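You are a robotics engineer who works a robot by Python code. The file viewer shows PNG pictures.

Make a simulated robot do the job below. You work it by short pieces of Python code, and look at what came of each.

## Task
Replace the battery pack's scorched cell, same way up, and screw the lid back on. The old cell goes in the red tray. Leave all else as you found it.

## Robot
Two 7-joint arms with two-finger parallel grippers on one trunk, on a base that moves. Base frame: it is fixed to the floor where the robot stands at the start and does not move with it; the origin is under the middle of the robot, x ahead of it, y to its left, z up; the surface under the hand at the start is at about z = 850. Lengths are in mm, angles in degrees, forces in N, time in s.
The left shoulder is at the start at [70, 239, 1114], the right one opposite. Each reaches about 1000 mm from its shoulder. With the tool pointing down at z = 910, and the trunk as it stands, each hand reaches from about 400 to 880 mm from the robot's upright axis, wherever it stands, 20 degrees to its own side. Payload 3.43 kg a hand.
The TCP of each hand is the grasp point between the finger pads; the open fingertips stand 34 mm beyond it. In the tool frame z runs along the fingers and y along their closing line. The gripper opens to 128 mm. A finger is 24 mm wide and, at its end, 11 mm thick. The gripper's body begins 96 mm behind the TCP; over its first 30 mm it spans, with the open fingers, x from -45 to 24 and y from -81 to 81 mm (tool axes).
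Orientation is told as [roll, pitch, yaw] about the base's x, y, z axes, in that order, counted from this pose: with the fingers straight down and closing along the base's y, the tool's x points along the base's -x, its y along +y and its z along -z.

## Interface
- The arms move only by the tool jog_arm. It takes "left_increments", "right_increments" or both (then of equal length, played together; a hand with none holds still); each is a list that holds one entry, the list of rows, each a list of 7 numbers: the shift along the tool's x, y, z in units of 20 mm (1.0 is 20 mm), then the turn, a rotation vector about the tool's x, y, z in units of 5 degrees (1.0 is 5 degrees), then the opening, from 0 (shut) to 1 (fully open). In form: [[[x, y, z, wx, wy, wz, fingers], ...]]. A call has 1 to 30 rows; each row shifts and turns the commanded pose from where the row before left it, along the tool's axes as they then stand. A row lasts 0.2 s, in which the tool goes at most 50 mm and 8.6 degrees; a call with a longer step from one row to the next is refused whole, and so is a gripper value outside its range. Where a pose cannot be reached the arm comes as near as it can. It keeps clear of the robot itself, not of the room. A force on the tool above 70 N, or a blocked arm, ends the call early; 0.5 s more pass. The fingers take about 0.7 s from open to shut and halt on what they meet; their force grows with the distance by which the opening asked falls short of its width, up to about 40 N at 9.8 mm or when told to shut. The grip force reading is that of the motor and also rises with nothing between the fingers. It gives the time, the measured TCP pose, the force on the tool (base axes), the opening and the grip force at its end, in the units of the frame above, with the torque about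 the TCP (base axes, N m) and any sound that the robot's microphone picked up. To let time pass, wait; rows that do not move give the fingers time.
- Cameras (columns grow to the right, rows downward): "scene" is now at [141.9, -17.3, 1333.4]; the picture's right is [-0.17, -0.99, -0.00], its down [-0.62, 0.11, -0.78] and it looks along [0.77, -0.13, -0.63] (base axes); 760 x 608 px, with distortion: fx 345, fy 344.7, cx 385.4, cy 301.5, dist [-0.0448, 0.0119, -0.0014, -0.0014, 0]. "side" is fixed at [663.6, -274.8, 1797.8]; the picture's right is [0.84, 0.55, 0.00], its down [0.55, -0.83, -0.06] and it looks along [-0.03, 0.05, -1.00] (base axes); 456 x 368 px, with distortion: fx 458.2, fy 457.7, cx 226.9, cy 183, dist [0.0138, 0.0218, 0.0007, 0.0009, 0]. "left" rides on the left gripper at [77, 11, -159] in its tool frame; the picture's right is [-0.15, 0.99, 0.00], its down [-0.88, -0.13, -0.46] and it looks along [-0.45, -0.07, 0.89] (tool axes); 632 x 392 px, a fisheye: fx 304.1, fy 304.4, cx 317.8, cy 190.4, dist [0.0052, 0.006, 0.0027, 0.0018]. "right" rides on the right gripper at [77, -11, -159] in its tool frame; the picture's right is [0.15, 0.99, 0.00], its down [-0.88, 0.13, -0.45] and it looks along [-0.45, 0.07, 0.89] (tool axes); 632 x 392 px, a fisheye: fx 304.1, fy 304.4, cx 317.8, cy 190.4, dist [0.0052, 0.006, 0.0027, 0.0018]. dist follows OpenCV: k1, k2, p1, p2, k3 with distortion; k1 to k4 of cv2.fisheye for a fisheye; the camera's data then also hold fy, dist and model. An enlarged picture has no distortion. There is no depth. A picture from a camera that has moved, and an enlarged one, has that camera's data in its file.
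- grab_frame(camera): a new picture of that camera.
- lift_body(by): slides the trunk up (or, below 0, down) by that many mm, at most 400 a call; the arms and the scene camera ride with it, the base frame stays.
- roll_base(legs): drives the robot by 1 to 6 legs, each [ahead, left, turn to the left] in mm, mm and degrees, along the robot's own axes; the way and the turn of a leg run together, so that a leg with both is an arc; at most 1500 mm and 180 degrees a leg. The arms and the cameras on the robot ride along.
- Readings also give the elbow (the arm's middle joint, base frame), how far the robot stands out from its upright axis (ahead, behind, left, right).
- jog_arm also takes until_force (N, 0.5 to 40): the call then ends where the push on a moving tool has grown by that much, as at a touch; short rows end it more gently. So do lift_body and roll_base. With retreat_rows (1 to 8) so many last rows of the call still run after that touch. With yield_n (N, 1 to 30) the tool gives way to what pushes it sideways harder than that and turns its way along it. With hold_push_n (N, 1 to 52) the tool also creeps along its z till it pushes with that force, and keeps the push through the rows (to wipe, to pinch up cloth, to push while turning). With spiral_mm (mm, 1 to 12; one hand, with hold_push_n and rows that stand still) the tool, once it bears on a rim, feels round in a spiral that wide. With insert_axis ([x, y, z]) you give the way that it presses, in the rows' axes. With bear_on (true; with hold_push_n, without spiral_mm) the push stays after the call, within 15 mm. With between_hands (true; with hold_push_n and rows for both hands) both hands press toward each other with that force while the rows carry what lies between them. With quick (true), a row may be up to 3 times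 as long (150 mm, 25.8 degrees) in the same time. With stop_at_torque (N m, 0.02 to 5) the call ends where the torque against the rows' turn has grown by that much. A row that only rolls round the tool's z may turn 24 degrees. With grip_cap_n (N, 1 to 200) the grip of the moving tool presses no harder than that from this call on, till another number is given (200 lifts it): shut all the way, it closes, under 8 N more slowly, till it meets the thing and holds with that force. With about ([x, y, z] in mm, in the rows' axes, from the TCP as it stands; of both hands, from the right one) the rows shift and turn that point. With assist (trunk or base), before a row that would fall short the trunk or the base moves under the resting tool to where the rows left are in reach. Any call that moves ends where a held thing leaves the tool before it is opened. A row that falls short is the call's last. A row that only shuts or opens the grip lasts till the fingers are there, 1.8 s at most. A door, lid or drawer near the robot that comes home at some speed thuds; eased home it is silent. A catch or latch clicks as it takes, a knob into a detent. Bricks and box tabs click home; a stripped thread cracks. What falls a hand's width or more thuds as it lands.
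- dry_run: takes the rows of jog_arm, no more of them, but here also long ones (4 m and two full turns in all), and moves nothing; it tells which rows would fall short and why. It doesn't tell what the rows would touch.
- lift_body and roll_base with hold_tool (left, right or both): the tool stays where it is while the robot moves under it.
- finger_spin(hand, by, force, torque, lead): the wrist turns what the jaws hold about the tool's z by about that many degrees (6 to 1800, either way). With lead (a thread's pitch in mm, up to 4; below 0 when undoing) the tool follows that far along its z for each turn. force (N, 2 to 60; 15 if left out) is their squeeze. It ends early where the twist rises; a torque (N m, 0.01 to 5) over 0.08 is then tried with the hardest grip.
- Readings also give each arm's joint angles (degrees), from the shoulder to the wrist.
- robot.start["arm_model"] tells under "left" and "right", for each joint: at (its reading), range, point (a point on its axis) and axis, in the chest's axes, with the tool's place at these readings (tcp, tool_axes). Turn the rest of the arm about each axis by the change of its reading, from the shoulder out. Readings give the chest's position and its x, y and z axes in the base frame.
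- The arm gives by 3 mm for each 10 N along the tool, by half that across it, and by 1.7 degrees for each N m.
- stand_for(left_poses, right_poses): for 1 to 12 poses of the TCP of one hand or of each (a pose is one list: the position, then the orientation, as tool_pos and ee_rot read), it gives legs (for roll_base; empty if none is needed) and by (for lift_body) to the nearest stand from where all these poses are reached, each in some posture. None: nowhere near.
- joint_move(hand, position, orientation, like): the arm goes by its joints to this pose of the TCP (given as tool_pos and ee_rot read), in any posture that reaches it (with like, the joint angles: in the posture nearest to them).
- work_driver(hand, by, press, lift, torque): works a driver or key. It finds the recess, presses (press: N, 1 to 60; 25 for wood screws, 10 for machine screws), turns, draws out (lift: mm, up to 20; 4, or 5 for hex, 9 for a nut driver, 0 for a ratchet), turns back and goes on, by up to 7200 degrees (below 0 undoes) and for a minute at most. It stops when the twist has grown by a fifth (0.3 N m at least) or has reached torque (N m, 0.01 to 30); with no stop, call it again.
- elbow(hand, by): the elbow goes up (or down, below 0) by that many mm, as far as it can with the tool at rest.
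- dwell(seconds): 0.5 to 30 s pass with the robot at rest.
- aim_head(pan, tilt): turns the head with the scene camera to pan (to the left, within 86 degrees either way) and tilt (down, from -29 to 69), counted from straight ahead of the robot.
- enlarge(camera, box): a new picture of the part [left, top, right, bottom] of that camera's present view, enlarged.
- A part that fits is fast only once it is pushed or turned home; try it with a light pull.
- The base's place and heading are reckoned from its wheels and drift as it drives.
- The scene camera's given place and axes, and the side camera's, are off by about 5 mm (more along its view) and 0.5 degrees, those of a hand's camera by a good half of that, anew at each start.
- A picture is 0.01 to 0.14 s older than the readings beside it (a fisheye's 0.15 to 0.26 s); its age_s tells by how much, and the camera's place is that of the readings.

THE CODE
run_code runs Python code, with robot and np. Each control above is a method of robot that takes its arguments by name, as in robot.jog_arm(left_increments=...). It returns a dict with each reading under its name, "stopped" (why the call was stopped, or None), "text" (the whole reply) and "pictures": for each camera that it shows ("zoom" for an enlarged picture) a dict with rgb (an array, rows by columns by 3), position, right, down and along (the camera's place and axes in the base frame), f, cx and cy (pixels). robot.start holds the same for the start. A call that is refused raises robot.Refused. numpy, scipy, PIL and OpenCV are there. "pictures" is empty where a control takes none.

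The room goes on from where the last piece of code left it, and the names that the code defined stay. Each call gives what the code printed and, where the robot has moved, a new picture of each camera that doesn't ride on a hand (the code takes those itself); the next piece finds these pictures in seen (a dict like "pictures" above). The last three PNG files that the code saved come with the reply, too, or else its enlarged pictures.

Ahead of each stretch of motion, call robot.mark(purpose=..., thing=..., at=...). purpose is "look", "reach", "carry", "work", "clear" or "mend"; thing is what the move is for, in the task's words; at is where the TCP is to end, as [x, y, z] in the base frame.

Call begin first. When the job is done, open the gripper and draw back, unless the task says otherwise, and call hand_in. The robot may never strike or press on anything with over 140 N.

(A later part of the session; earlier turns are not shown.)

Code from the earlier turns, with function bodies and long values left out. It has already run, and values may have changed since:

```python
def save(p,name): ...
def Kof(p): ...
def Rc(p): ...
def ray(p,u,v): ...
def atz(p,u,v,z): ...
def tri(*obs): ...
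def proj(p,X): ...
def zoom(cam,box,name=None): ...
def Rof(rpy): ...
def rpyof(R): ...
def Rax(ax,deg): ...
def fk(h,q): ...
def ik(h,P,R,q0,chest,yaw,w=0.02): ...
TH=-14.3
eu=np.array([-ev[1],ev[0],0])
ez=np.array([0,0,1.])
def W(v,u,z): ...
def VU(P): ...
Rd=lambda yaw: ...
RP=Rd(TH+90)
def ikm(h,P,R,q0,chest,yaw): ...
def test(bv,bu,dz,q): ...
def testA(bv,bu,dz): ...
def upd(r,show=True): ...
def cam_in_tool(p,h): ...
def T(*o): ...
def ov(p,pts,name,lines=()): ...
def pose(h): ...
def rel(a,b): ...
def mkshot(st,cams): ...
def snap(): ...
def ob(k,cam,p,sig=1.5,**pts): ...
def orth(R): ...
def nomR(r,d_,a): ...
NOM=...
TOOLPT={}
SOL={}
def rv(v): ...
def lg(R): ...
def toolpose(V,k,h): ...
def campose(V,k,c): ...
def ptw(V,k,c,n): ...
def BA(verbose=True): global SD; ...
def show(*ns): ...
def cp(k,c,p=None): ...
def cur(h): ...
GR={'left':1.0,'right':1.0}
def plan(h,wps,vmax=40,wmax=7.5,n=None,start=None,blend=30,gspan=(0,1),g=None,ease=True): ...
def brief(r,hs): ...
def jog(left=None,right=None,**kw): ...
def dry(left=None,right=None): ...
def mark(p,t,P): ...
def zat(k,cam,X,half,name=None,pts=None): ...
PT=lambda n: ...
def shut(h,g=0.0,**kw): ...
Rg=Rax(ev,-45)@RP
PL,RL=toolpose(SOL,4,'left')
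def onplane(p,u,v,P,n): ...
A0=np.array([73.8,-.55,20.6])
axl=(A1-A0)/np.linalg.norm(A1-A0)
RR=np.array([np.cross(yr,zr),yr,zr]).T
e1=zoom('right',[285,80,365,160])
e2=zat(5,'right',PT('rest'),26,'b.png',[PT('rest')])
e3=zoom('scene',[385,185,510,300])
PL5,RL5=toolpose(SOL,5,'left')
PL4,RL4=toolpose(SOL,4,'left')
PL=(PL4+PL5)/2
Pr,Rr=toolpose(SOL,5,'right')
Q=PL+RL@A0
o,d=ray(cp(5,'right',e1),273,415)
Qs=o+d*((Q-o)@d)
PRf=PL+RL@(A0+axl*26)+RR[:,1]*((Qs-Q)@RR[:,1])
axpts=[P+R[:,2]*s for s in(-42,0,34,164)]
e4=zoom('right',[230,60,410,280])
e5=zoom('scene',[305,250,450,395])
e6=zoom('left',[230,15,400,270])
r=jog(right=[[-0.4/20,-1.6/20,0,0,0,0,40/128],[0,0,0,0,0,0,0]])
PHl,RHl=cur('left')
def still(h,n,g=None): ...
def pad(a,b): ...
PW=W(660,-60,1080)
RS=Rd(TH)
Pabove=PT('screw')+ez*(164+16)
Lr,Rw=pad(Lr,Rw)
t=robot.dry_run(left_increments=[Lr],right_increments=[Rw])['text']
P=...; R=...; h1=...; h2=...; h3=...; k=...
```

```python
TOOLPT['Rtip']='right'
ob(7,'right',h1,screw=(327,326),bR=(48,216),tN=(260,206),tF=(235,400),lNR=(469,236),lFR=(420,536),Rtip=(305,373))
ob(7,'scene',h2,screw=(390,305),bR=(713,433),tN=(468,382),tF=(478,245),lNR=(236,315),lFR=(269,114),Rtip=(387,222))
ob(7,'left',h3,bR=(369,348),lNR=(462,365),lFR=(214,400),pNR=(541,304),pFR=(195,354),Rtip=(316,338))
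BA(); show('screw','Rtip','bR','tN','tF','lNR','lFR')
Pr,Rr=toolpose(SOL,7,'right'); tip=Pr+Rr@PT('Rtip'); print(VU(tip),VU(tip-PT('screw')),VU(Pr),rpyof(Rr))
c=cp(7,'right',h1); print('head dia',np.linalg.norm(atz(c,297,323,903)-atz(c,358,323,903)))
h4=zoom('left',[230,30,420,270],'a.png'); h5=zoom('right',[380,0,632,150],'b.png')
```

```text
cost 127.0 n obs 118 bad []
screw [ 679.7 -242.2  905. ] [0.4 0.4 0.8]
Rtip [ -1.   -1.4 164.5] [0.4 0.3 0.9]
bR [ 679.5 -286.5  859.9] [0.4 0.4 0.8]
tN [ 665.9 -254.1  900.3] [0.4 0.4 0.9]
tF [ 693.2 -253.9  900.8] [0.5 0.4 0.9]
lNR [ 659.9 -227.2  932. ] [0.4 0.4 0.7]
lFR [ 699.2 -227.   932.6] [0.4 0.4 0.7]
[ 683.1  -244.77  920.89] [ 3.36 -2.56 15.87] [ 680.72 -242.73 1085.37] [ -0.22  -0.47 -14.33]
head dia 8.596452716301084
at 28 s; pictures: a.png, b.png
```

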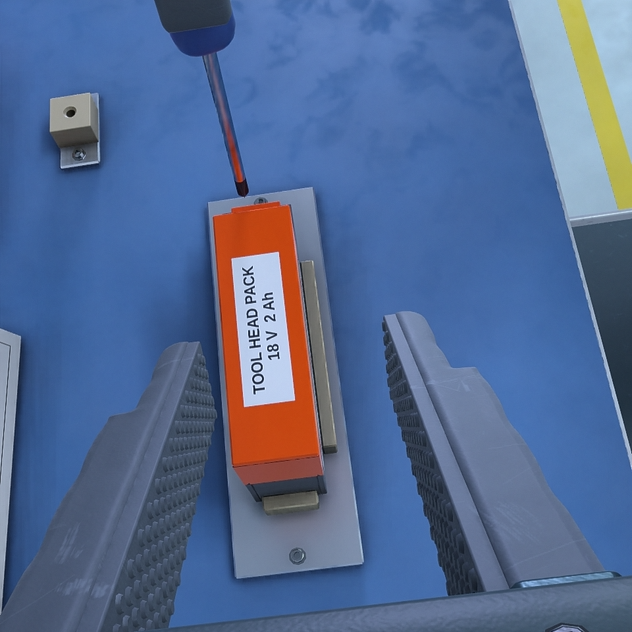

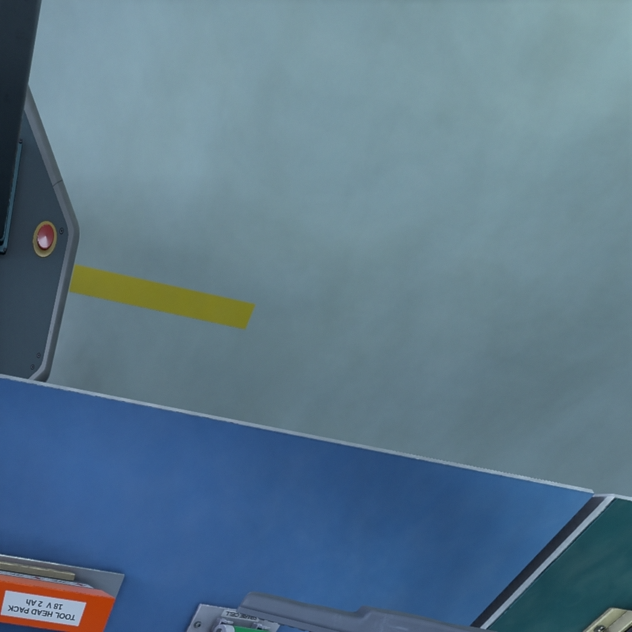

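```python
ob(7,'left',h4,sig=1.2,bL=(297,555),pNL=(363,563),pFL=(236,578),lNL=(323,454),lFL=(232,465),rest=(70,111))
Pw=PT('screw')+5*ez-RS@PT('Rtip')
mark('reach','screw',Pw)
jog(right=plan('right',[(Pw,RS)],start=(Pr,Rr),n=3))
k=snap(); P,R=cur('right'); tip=P+R@PT('Rtip'); print(k,VU(tip-PT('screw')),rpyof(R))
h1=zat(k,'right',PT('screw'),30,'a.png'); h2=zat(k,'scene',PT('screw'),32,'b.png')
zoom('scene',[50,275,120,335],'c.png');
```

```text
t 28.9 stopped None
  right [ 679.5 -241.9 1073.4] [-0.3, 0.1, -14.4] F [-0.3 -0.1 -0.8] M [-0.01, 0.0, 0.02] grip 28.7 40.3 q [116.0, 1.7, -90.8, 91.6, 115.9, -89.4, 89.3]
  > right joints allow a turn about the tool's z of: [110.0, -260.0]
8 [ 0.87 -1.39  4.25] [ -0.24   0.08 -14.29]
at 29 s; pictures: scene, side, a.png, b.png, c.png
```

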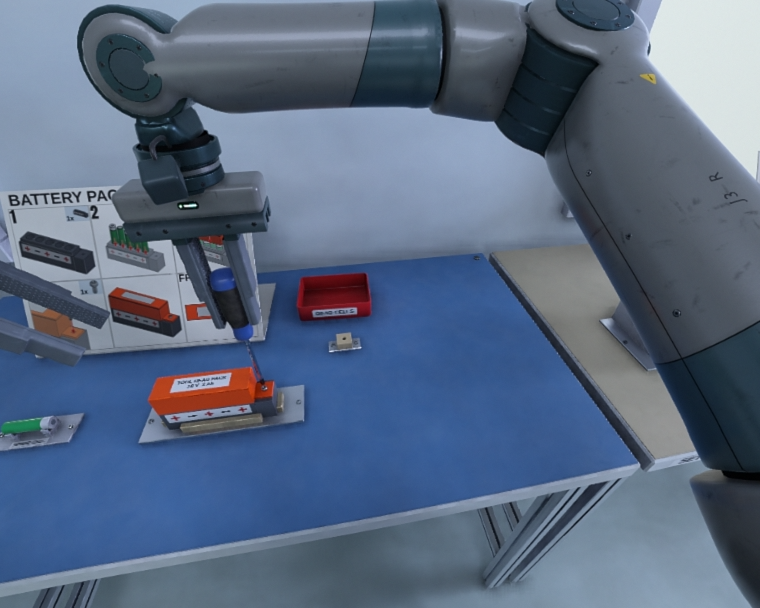

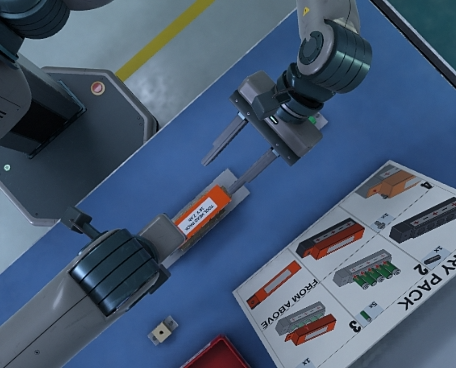

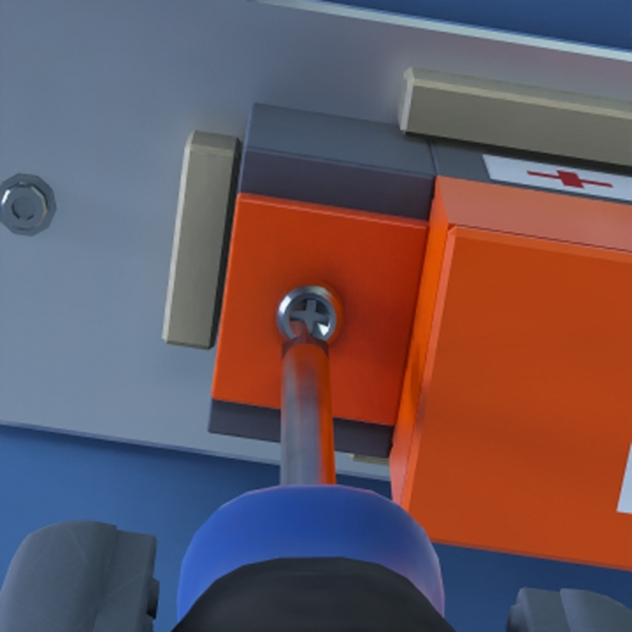

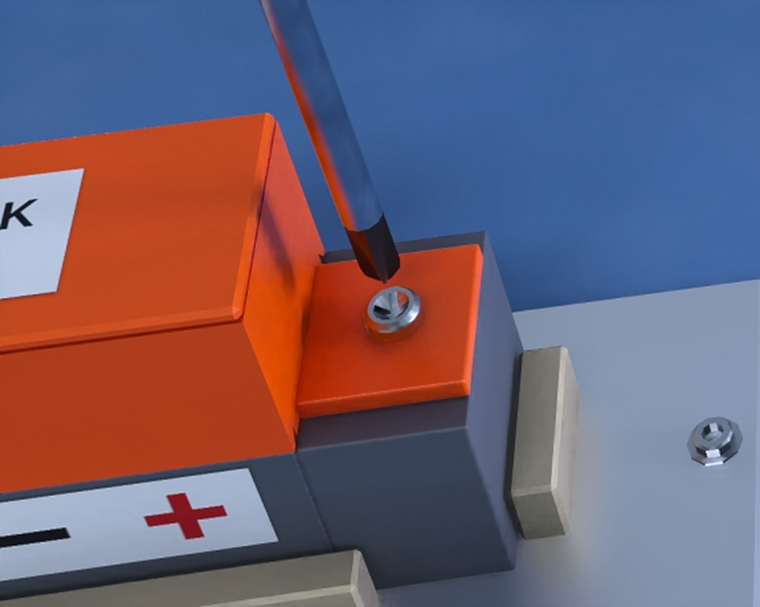

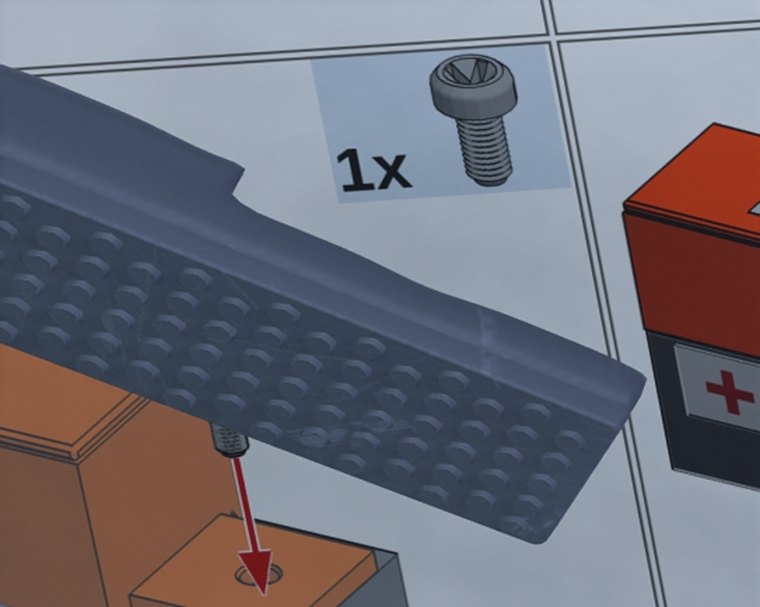

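```python
ob(8,'right',h1,screw=(310,319),bR=(25,208),tN=(240,197),tF=(214,397),lNR=(454,227),Rtip=(305,328))
ob(8,'scene',h2,screw=(391,305),bR=(713.5,433),tN=(468,382),tF=(478,245),lNR=(236,315),lFR=(269,114),Rtip=(385,283))
mark('work','screw',Pw)
r=upd(robot.work_driver(hand='right',by=-3200,press=10,lift=4),False); brief(r,['right'])
k=snap(); P,R=cur('right'); tip=P+R@PT('Rtip'); print(k,VU(tip-PT('screw')),rpyof(R))
h1=zat(k,'right',PT('screw'),30,'a.png'); h2=zat(k,'scene',PT('screw'),32,'b.png'); h3=zat(k,'left',PT('screw'),40,'c.png')
```

```text
t 91.3 stopped None
  right [ 679.9 -243.9 1072.9] [0.1, 0.4, -150.0] F [ 0.1  0.4 -1.3] M [0.0, -0.02, -0.01] grip 28.7 40.1 q [100.9, -0.1, -72.2, 92.4, 101.6, -106.7, -128.7]
  > turned: -402.0
9 [-0.23 -0.19  3.08] [   0.1     0.36 -150.04]
at 91 s; pictures: scene, side, a.png, b.png, c.png
```

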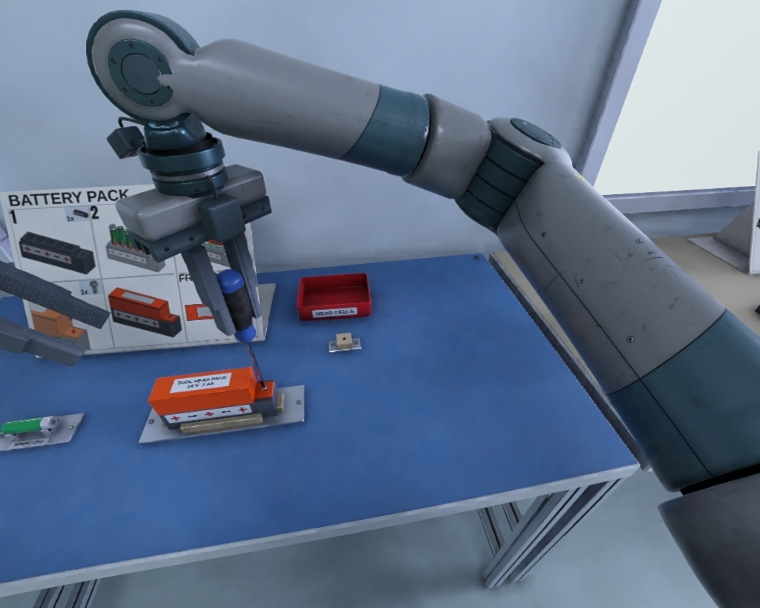

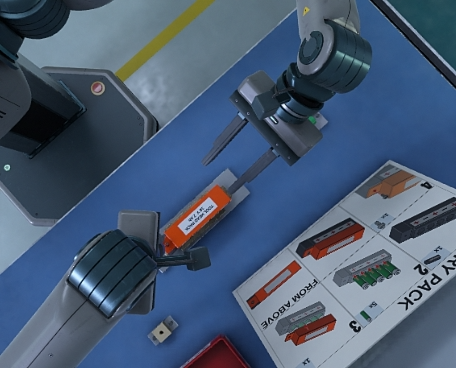

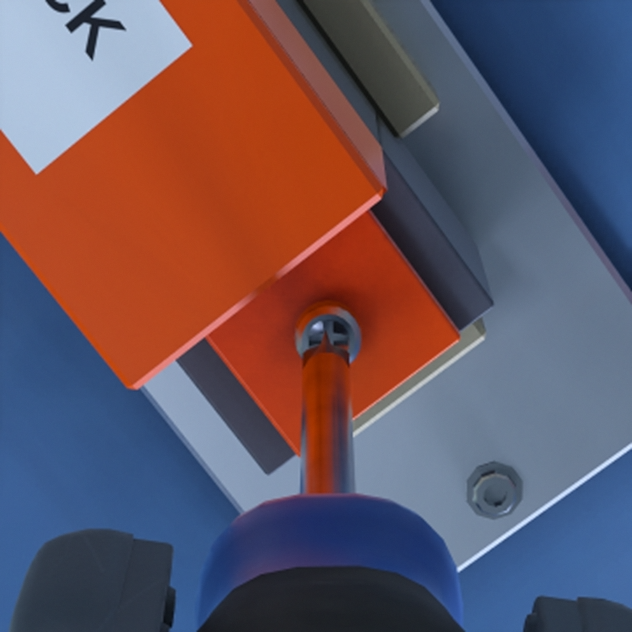

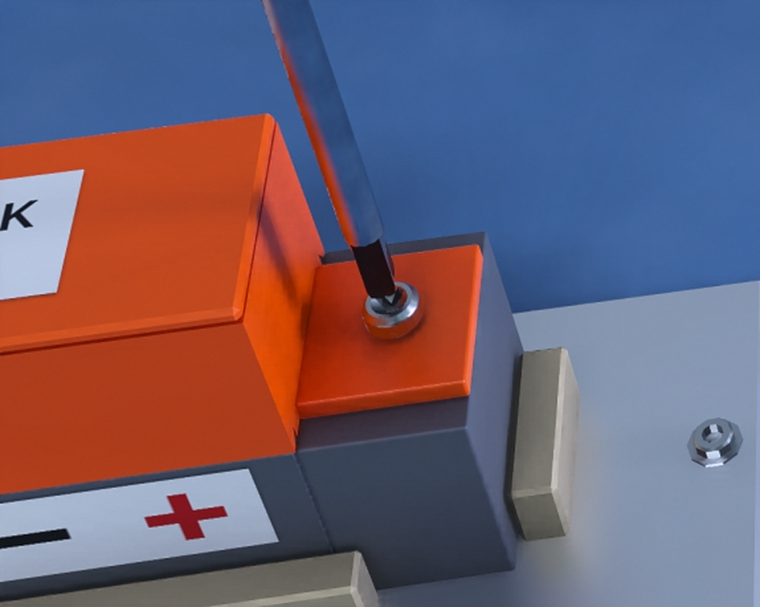

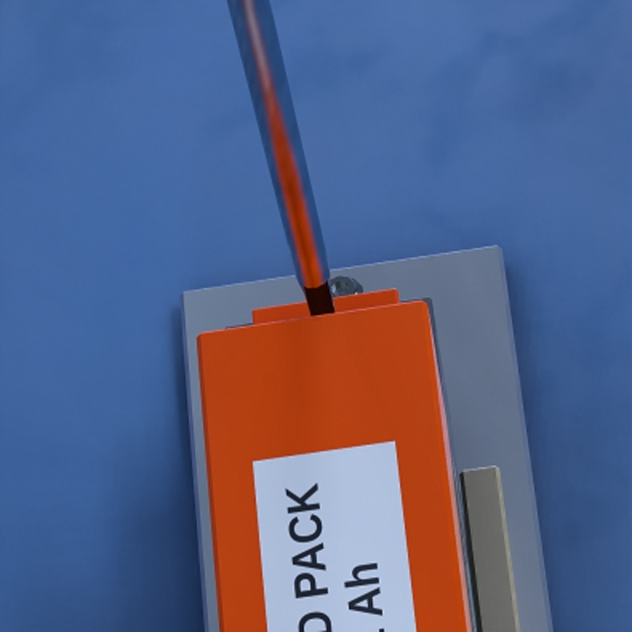

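```python
print(r['text'][-300:])
ob(9,'right',h1,bR=(495,495),tF=(459,339),lFR=(383,193),lNR=(133,388))
r=upd(robot.work_driver(hand='right',by=-2800,press=10,lift=4),False); brief(r,['right'])
k=snap(); P,R=cur('right'); tip=P+R@PT('Rtip'); print(k,VU(tip-PT('screw')),rpyof(R))
h1=zat(k,'right',PT('screw'),30,'a.png'); h2=zat(k,'scene',PT('screw'),32,'b.png')
```

```text
nk travel left (down, up): [-593.0, 347.0]
robot x, y, heading: [93.0, -395.1, -14.6]
stands out: [572.0, 299.0, 726.0, 303.0]
chest position: [97.9, -390.6, 1112.7]
chest axes: [[0.9678, -0.2517, -0.0037], [0.2517, 0.9678, -0.0022], [0.0042, 0.0012, 1.0]]
head pan, tilt: [-9.9, 38.6]
turned: -402.0
t 144.9 stopped None
  right [ 682.4 -243.6 1073.1] [0.1, 0.3, -169.1] F [-0.4  0.7 -0.7] M [0.02, -0.02, -0.03] grip 28.7 40.0 q [103.5, 0.3, -74.9, 91.7, 103.9, -104.3, -110.5]
  > turned: -1178.0
10 [0.82 0.99 4.58] [   0.08    0.21 -169.18]
at 145 s; pictures: scene, side, a.png, b.png
```

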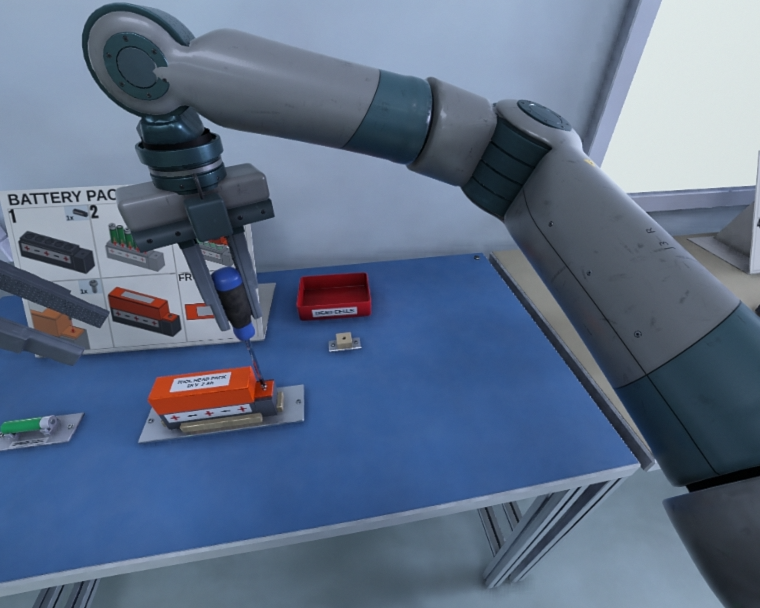

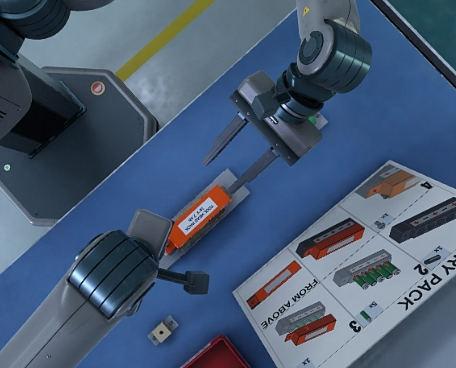

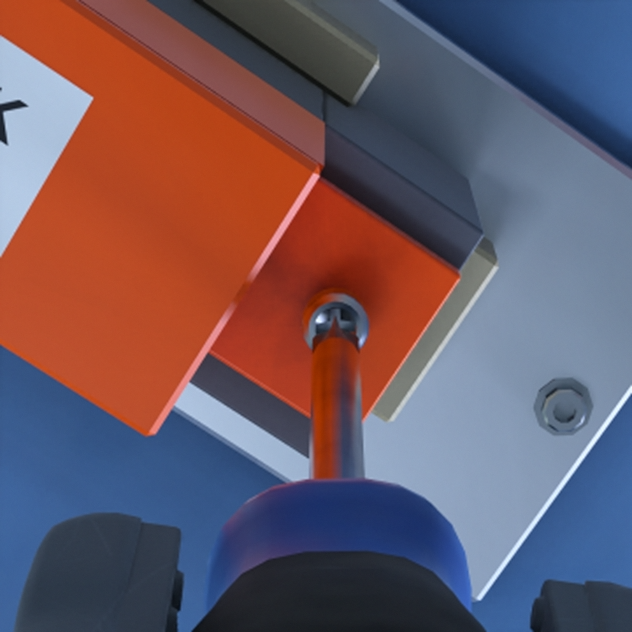

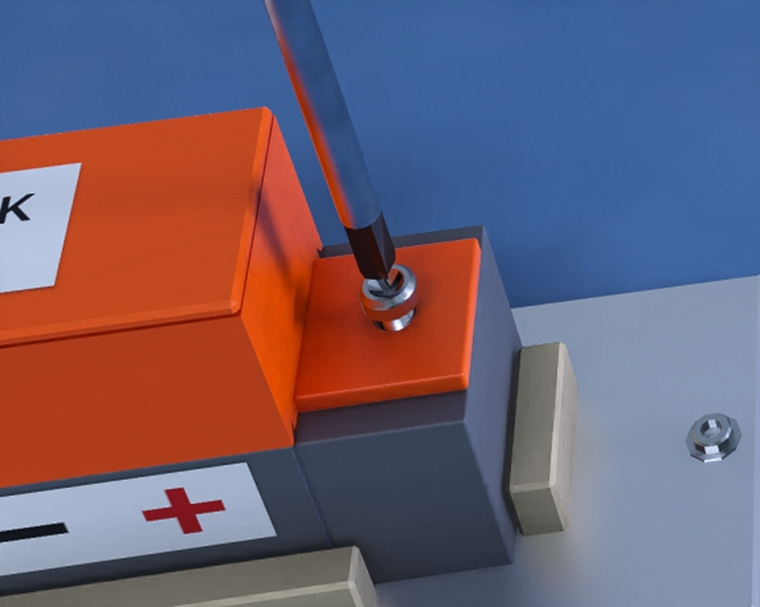

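```python
ob(10,'right',h1,bR=(564,411),tF=(459,276),lFR=(318,174),lNR=(150,434))
r=upd(robot.work_driver(hand='right',by=-1600,press=10,lift=4),False); brief(r,['right'])
k=snap(); P,R=cur('right'); tip=P+R@PT('Rtip'); print(k,VU(tip-PT('screw')),rpyof(R))
h1=zat(k,'right',PT('screw'),30,'a.png'); h2=zoom('scene',[232,355,296,419],'b.png')
```

```text
t 165.6 stopped it comes no further out
  right [ 681.8 -242.2 1073. ] [0.1, 0.2, -177.1] F [-0.6  0.7 -1.5] M [-0.02, -0.02, 0.01] grip 28.7 39.7 q [103.2, 0.3, -74.5, 91.8, 103.6, -104.6, -102.5]
  > turned: -453.0
11 [1.12 0.88 4.69] [   0.12    0.29 -177.13]
at 166 s; pictures: scene, side, a.png, b.png
```

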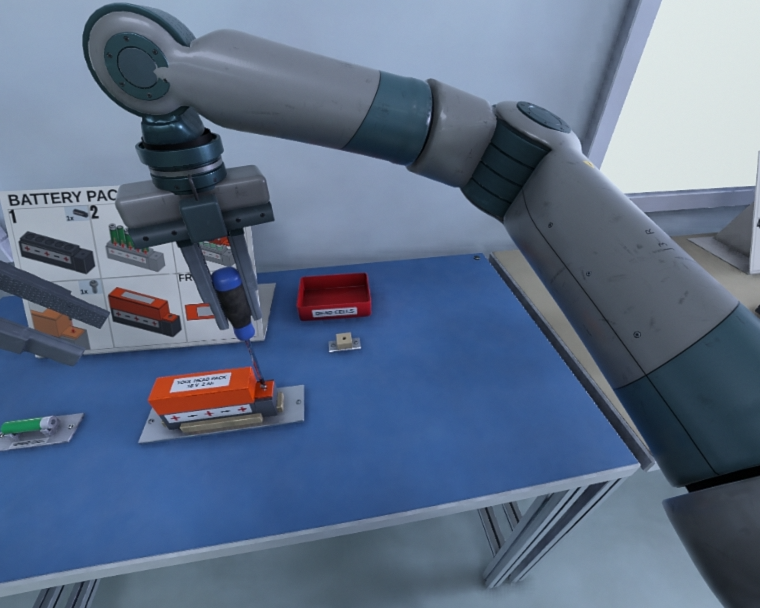

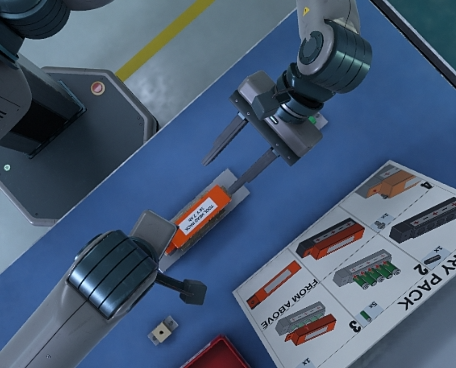

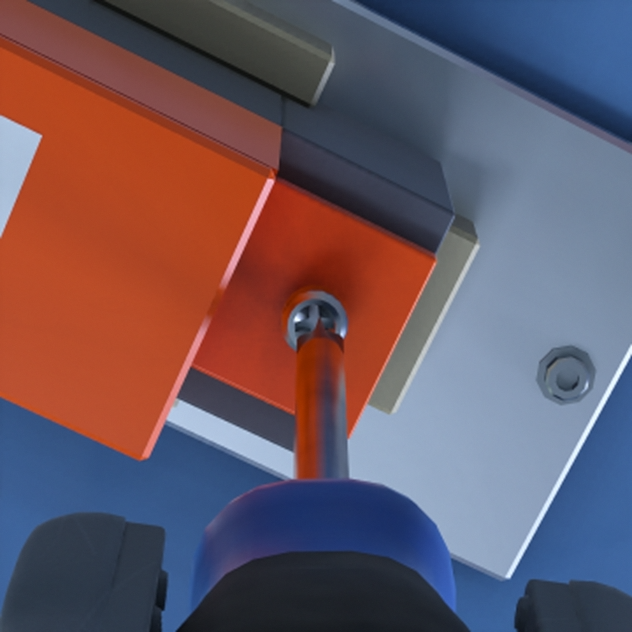

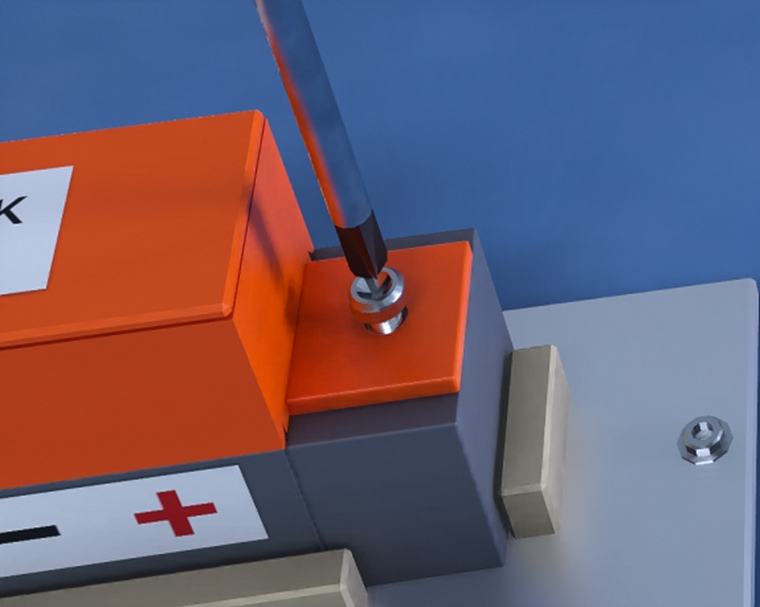

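```python
ob(11,'right',h1,bR=(568,379),tF=(434,260),lFR=(272,177),lNR=(144,459))
BA(); show('screw','rest','tN','tF','lNR','lFR','lNL','lFL')
Pr,Rr=cur('right'); RPK=Rd(-177); PPK=W(660,-600,1098)
Rw=plan('right',[(Pr+30*ez,RPK),(PPK,RPK)],blend=12)
Rw=plan('right',[(Pr+14*ez,Rr)],n=2,ease=False)+plan('right',[(Pr+28*ez-10*eu,RPK),(PPK,RPK)],start=(Pr+14*ez,Rr),blend=12)
PS=PT('screw')-3*eu; Ppre=np.array([PS[0],PS[1],956.])
Lr=still('left',6)+plan('left',[(Ppre+70*ez-3*eu,RP),(Ppre,RP)],g=22/128,vmax=35)
Lr,Rw=pad(Lr,Rw)
t=robot.dry_run(left_increments=[Lr],right_increments=[Rw])['text']; print(len(Lr),t)
def trace(h,rows):
    P,R=cur(h); out=[]
    for w in rows:
        P=P+R@(np.array(w[:3])*20); R=R@rv(np.array(w[3:6])*5); out.append((P,R))
    return out
for (a,Ra),(b,Rb) in zip(trace('left',Lr),trace('right',Rw)): print(VU(a+34*Ra[:,2]).round(0),VU(a+Ra@NOM['left'][0]).round(0),VU(b).round(0))
```

```text
cost 206.4 n obs 149 bad []
screw [ 679.9 -242.5  904.8] [0.3 0.2 0.6]
rest [ 799.8 -370.5  870.7] [0.3 0.3 0.6]
tN [ 666.2 -254.3  899.9] [0.3 0.2 0.7]
tF [ 693.7 -254.1  900.2] [0.2 0.2 0.6]
lNR [ 660.2 -227.4  931.5] [0.2 0.2 0.5]
lFR [ 699.4 -227.4  932.2] [0.2 0.2 0.6]
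lNL [658.5 -92.8 932.9] [0.5 0.5 1.1]
lFL [699.4 -93.2 933.4] [0.6 0.6 1.2]
17 every row is in reach
[ 659.  -84. 1053.] [ 650.   -1. 1244.] [ 681. -242. 1081.]
[ 659.  -84. 1053.] [ 650.   -1. 1244.] [ 681. -242. 1088.]
[ 659.  -84. 1053.] [ 650.   -1. 1244.] [ 681. -250. 1097.]
[ 659.  -84. 1053.] [ 650.   -1. 1244.] [ 680. -272. 1102.]
[ 659.  -84. 1053.] [ 650.   -1. 1244.] [ 678. -308. 1101.]
[ 659.  -84. 1053.] [ 650.   -1. 1244.] [ 676. -345. 1101.]
[ 660.  -92. 1050.] [ 651.  -17. 1243.] [ 673. -381. 1100.]
[ 662. -109. 1043.] [ 653.  -48. 1242.] [ 671. -418. 1100.]
[ 665. -134. 1033.] [ 656.  -97. 1238.] [ 669. -454. 1100.]
[ 668. -158. 1024.] [ 658. -145. 1231.] [ 667. -491. 1099.]
[ 671. -182. 1015.] [ 661. -194. 1222.] [ 664. -527. 1099.]
[ 675. -206. 1006.] [ 664. -242. 1211.] [ 662. -564. 1098.]
[ 678. -230.  998.] [ 667. -289. 1197.] [ 661. -588. 1098.]
[ 679. -244.  981.] [ 668. -321. 1174.] [ 660. -600. 1098.]
[ 680. -247.  953.] [ 669. -324. 1146.] [ 660. -600. 1098.]
[ 680. -246.  932.] [ 669. -323. 1125.] [ 660. -600. 1098.]
[ 680. -246.  922.] [ 669. -323. 1115.] [ 660. -600. 1098.]
at 166 s; pictures: scene, side
```

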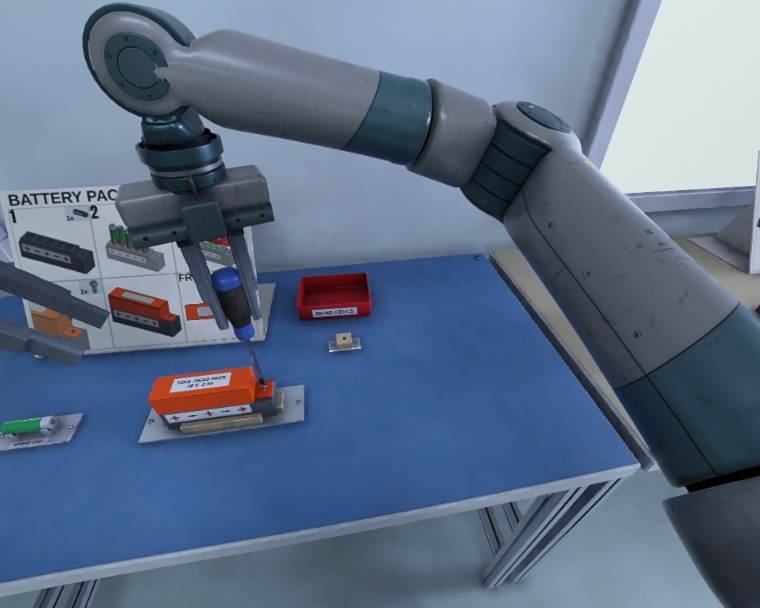

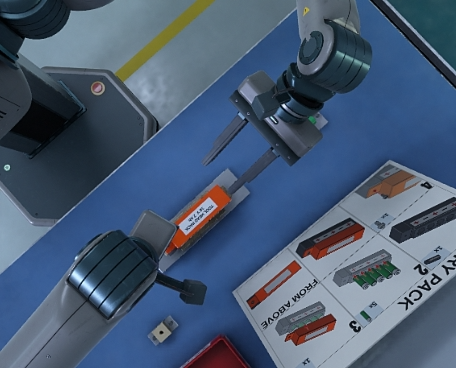

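```python
import builtins
mark('reach','screw',np.array([PS[0],PS[1],936.5]))
jog(left=Lr,right=Rw)
k=snap(); P,R=cur('left'); print(k,VU(P),rpyof(R))
S4=PT('screw')+3.7*ez
h1=zat(k,'left',S4,45,'a.png',[S4]); h2=zat(k,'scene',S4,32,'b.png',[S4]); h3=zat(k,'right',S4,26,'c.png',[S4])
```

```text
t 170.4 stopped None
  left [ 681.9 -248.7  956.6] [0.0, -0.1, 75.6] F [-1.  -0.1  0.6] M [-0.01, -0.02, 0.02] grip 22.3 0.1 q [96.7, 33.1, -84.7, 120.0, -80.9, 95.1, -2.2]
  right [ 660.2 -600.9 1095.3] [-0.2, -0.2, -177.1] F [ 1.   0.5 -0.1] M [-0.01, -0.03, 0.02] grip 28.7 39.8 q [113.6, 49.0, -82.8, 117.9, 115.9, -103.9, -124.4]
  > left joints allow a turn about the tool's z of: [170.0, -180.0]
  > right joints allow a turn about the tool's z of: [320.0, -50.0]
12 [ 682.44 -249.28  956.93] [-0.07 -0.23 75.66]
at 170 s; pictures: scene, side, a.png, b.png, c.png
```

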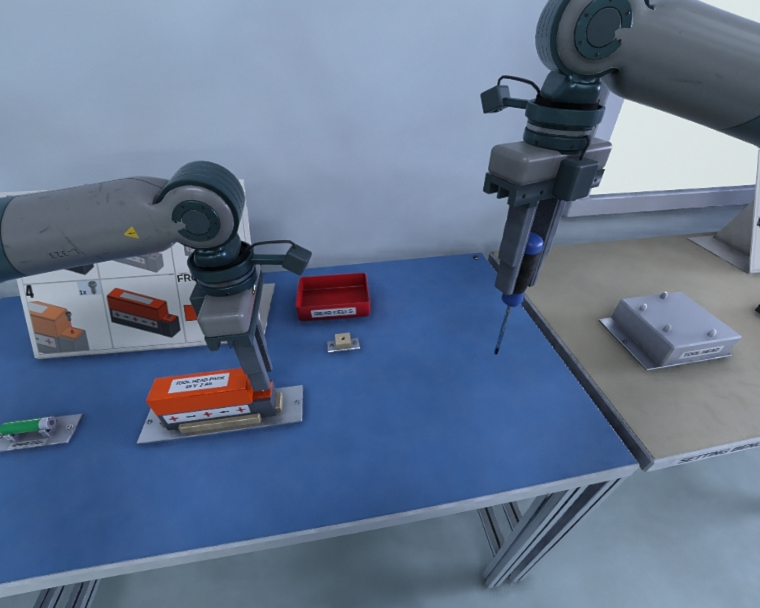

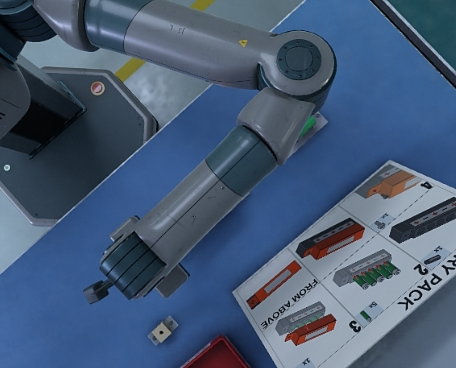

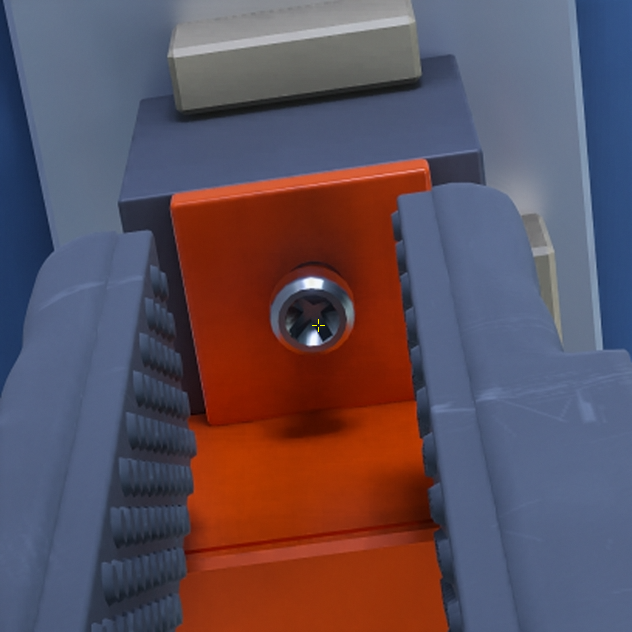

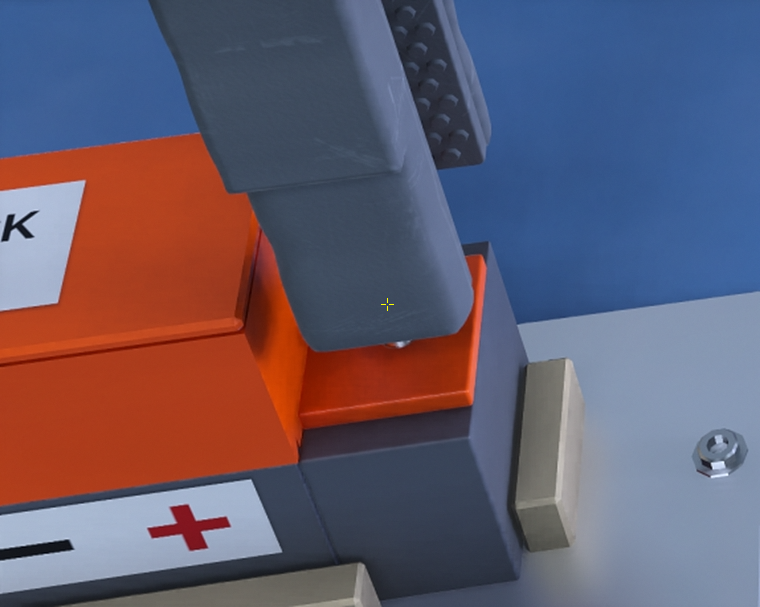

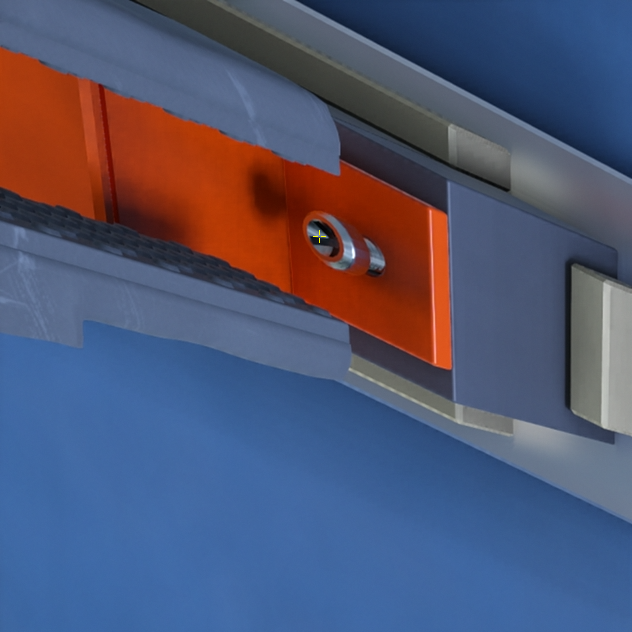

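```python
ob(12,'left',h1,sig=2,sup=(313,319),tF=(174,207),tN=(427,172))
ob(12,'right',h3,sup=(322,238),tF=(431,210),tN=(434,362))
ob(12,'scene',h2,bR=(719.5,444),tN=(472,392),tF=(482,256),lNR=(239,326))
BA(); show('sup','screw','tN','tF')
Pl,Rl=toolpose(SOL,12,'left'); print(VU(Pl),rpyof(Rl))
PS=PT('sup')-3*eu; PS[2]=936.5
jog(left=plan('left',[(PS,RP)],start=(Pl,Rl),n=4))
k=snap(); P,R=cur('left'); print(k,VU(P),VU(PS),rpyof(R))
h1=zat(k,'left',S4,45,'a.png'); h2=zat(k,'scene',S4,32,'b.png'); h3=zat(k,'right',S4,26,'c.png')
```

```text
cost 219.4 n obs 159 bad [([('m', 'right')], np.float64(3.2))]
sup [ 680.3 -243.3  909.5] [0.4 0.8 1.7]
screw [ 680.  -242.6  904.6] [0.2 0.2 0.6]
tN [ 666.3 -254.4  899.7] [0.2 0.2 0.6]
tF [ 693.7 -254.3  899.9] [0.2 0.2 0.5]
[ 681.9  -248.62  957.02] [-0.04 -0.27 75.67]
t 171.7 stopped None
  left [ 679.  -244.5  936.6] [0.0, -0.2, 75.6] F [ 0.  -0.2 -0.2] M [0.01, 0.0, 0.03] grip 22.3 0.1 q [94.9, 33.8, -85.6, 121.2, -83.1, 94.1, -2.0]
  > left joints allow a turn about the tool's z of: [170.0, -170.0]
13 [ 679.51 -244.66  936.93] [ 680.33 -246.3   936.5 ] [-0.07 -0.16 75.66]
at 172 s; pictures: scene, side, a.png, b.png, c.png
```

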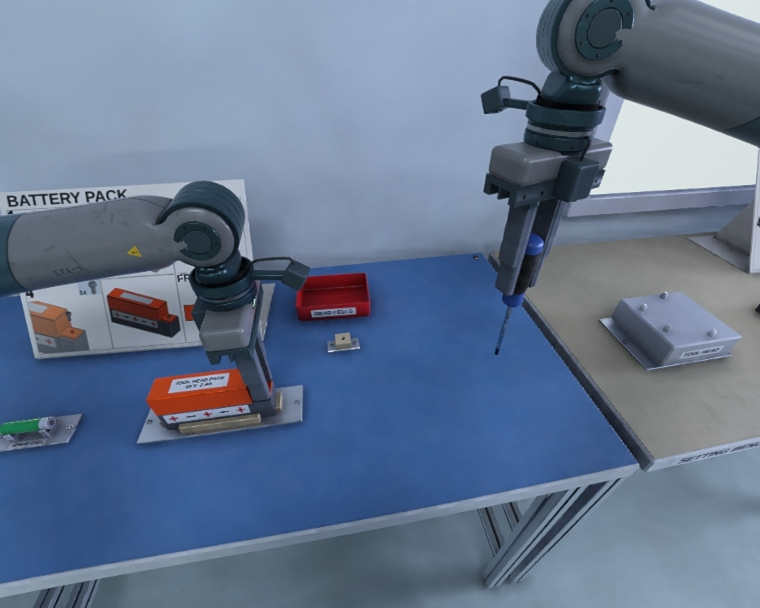

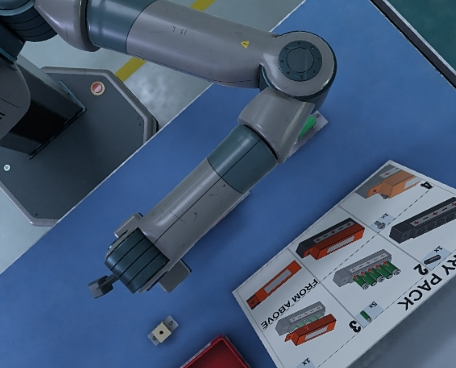

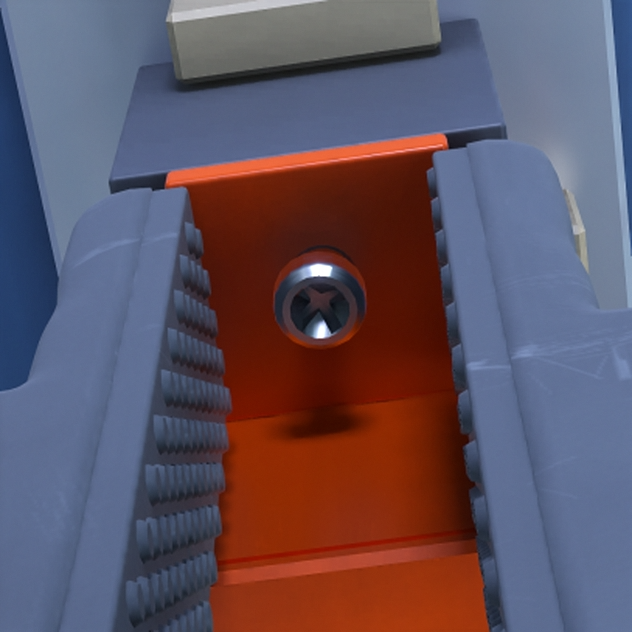

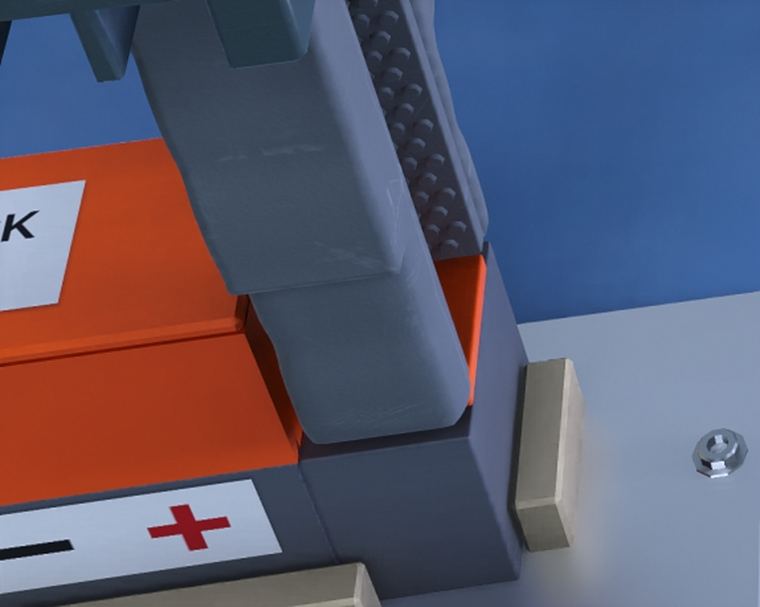

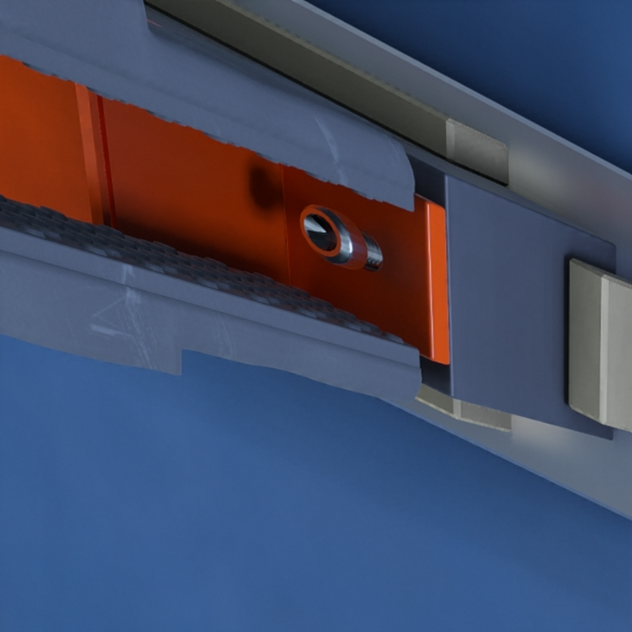

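```python
ob(13,'left',h1,sig=2,sup=(320.5,309),tF=(168,185),tN=(446,147)); ob(13,'right',h3,sup=(318,231),tF=(428,204),tN=(431,356))
jog(left=[[0,-0.8/20,0,0,0,0,14/128],[0,0,0,0,0,0,0]],grip_cap_n=20)
PSg,RSg=cur('left'); print(VU(PSg))
mark('carry','screw',PT('rest')+36*ez)
r=jog(left=[[0,0,-.2,0,0,0,0]]*4,until_force=6)
k=snap(); P,R=cur('left'); print(k,VU(P),rpyof(R)); Q=P+R[:,2]*30
h1=zat(k,'left',Q,45,'a.png'); h2=zat(k,'scene',Q,32,'b.png'); h3=zat(k,'right',Q,26,'c.png')
```

```text
t 172.8 stopped None
  left [ 681.5 -242.1  935.8] [-0.1, 0.2, 75.6] F [-0.8  0.2 -0.1] M [0.0, 0.0, -0.04] grip 8.4 15.5 q [94.7, 34.0, -85.5, 121.1, -83.2, 93.9, -2.3]
  > left joints allow a turn about the tool's z of: [170.0, -170.0]
[ 680.73 -242.85  936.75]
t 174.1 stopped None
  left [ 680.5 -245.   950.8] [-0.1, 0.1, 75.6] F [-0.1 -0.2 -0.5] M [0.02, -0.01, 0.01] grip 7.6 30.0 q [95.9, 33.8, -84.6, 120.9, -81.6, 94.8, -2.2]
  > left joints allow a turn about the tool's z of: [170.0, -180.0]
14 [ 680.2  -244.96  951.1 ] [-0.15  0.2  75.66]
at 174 s; pictures: scene, side, a.png, b.png, c.png
```

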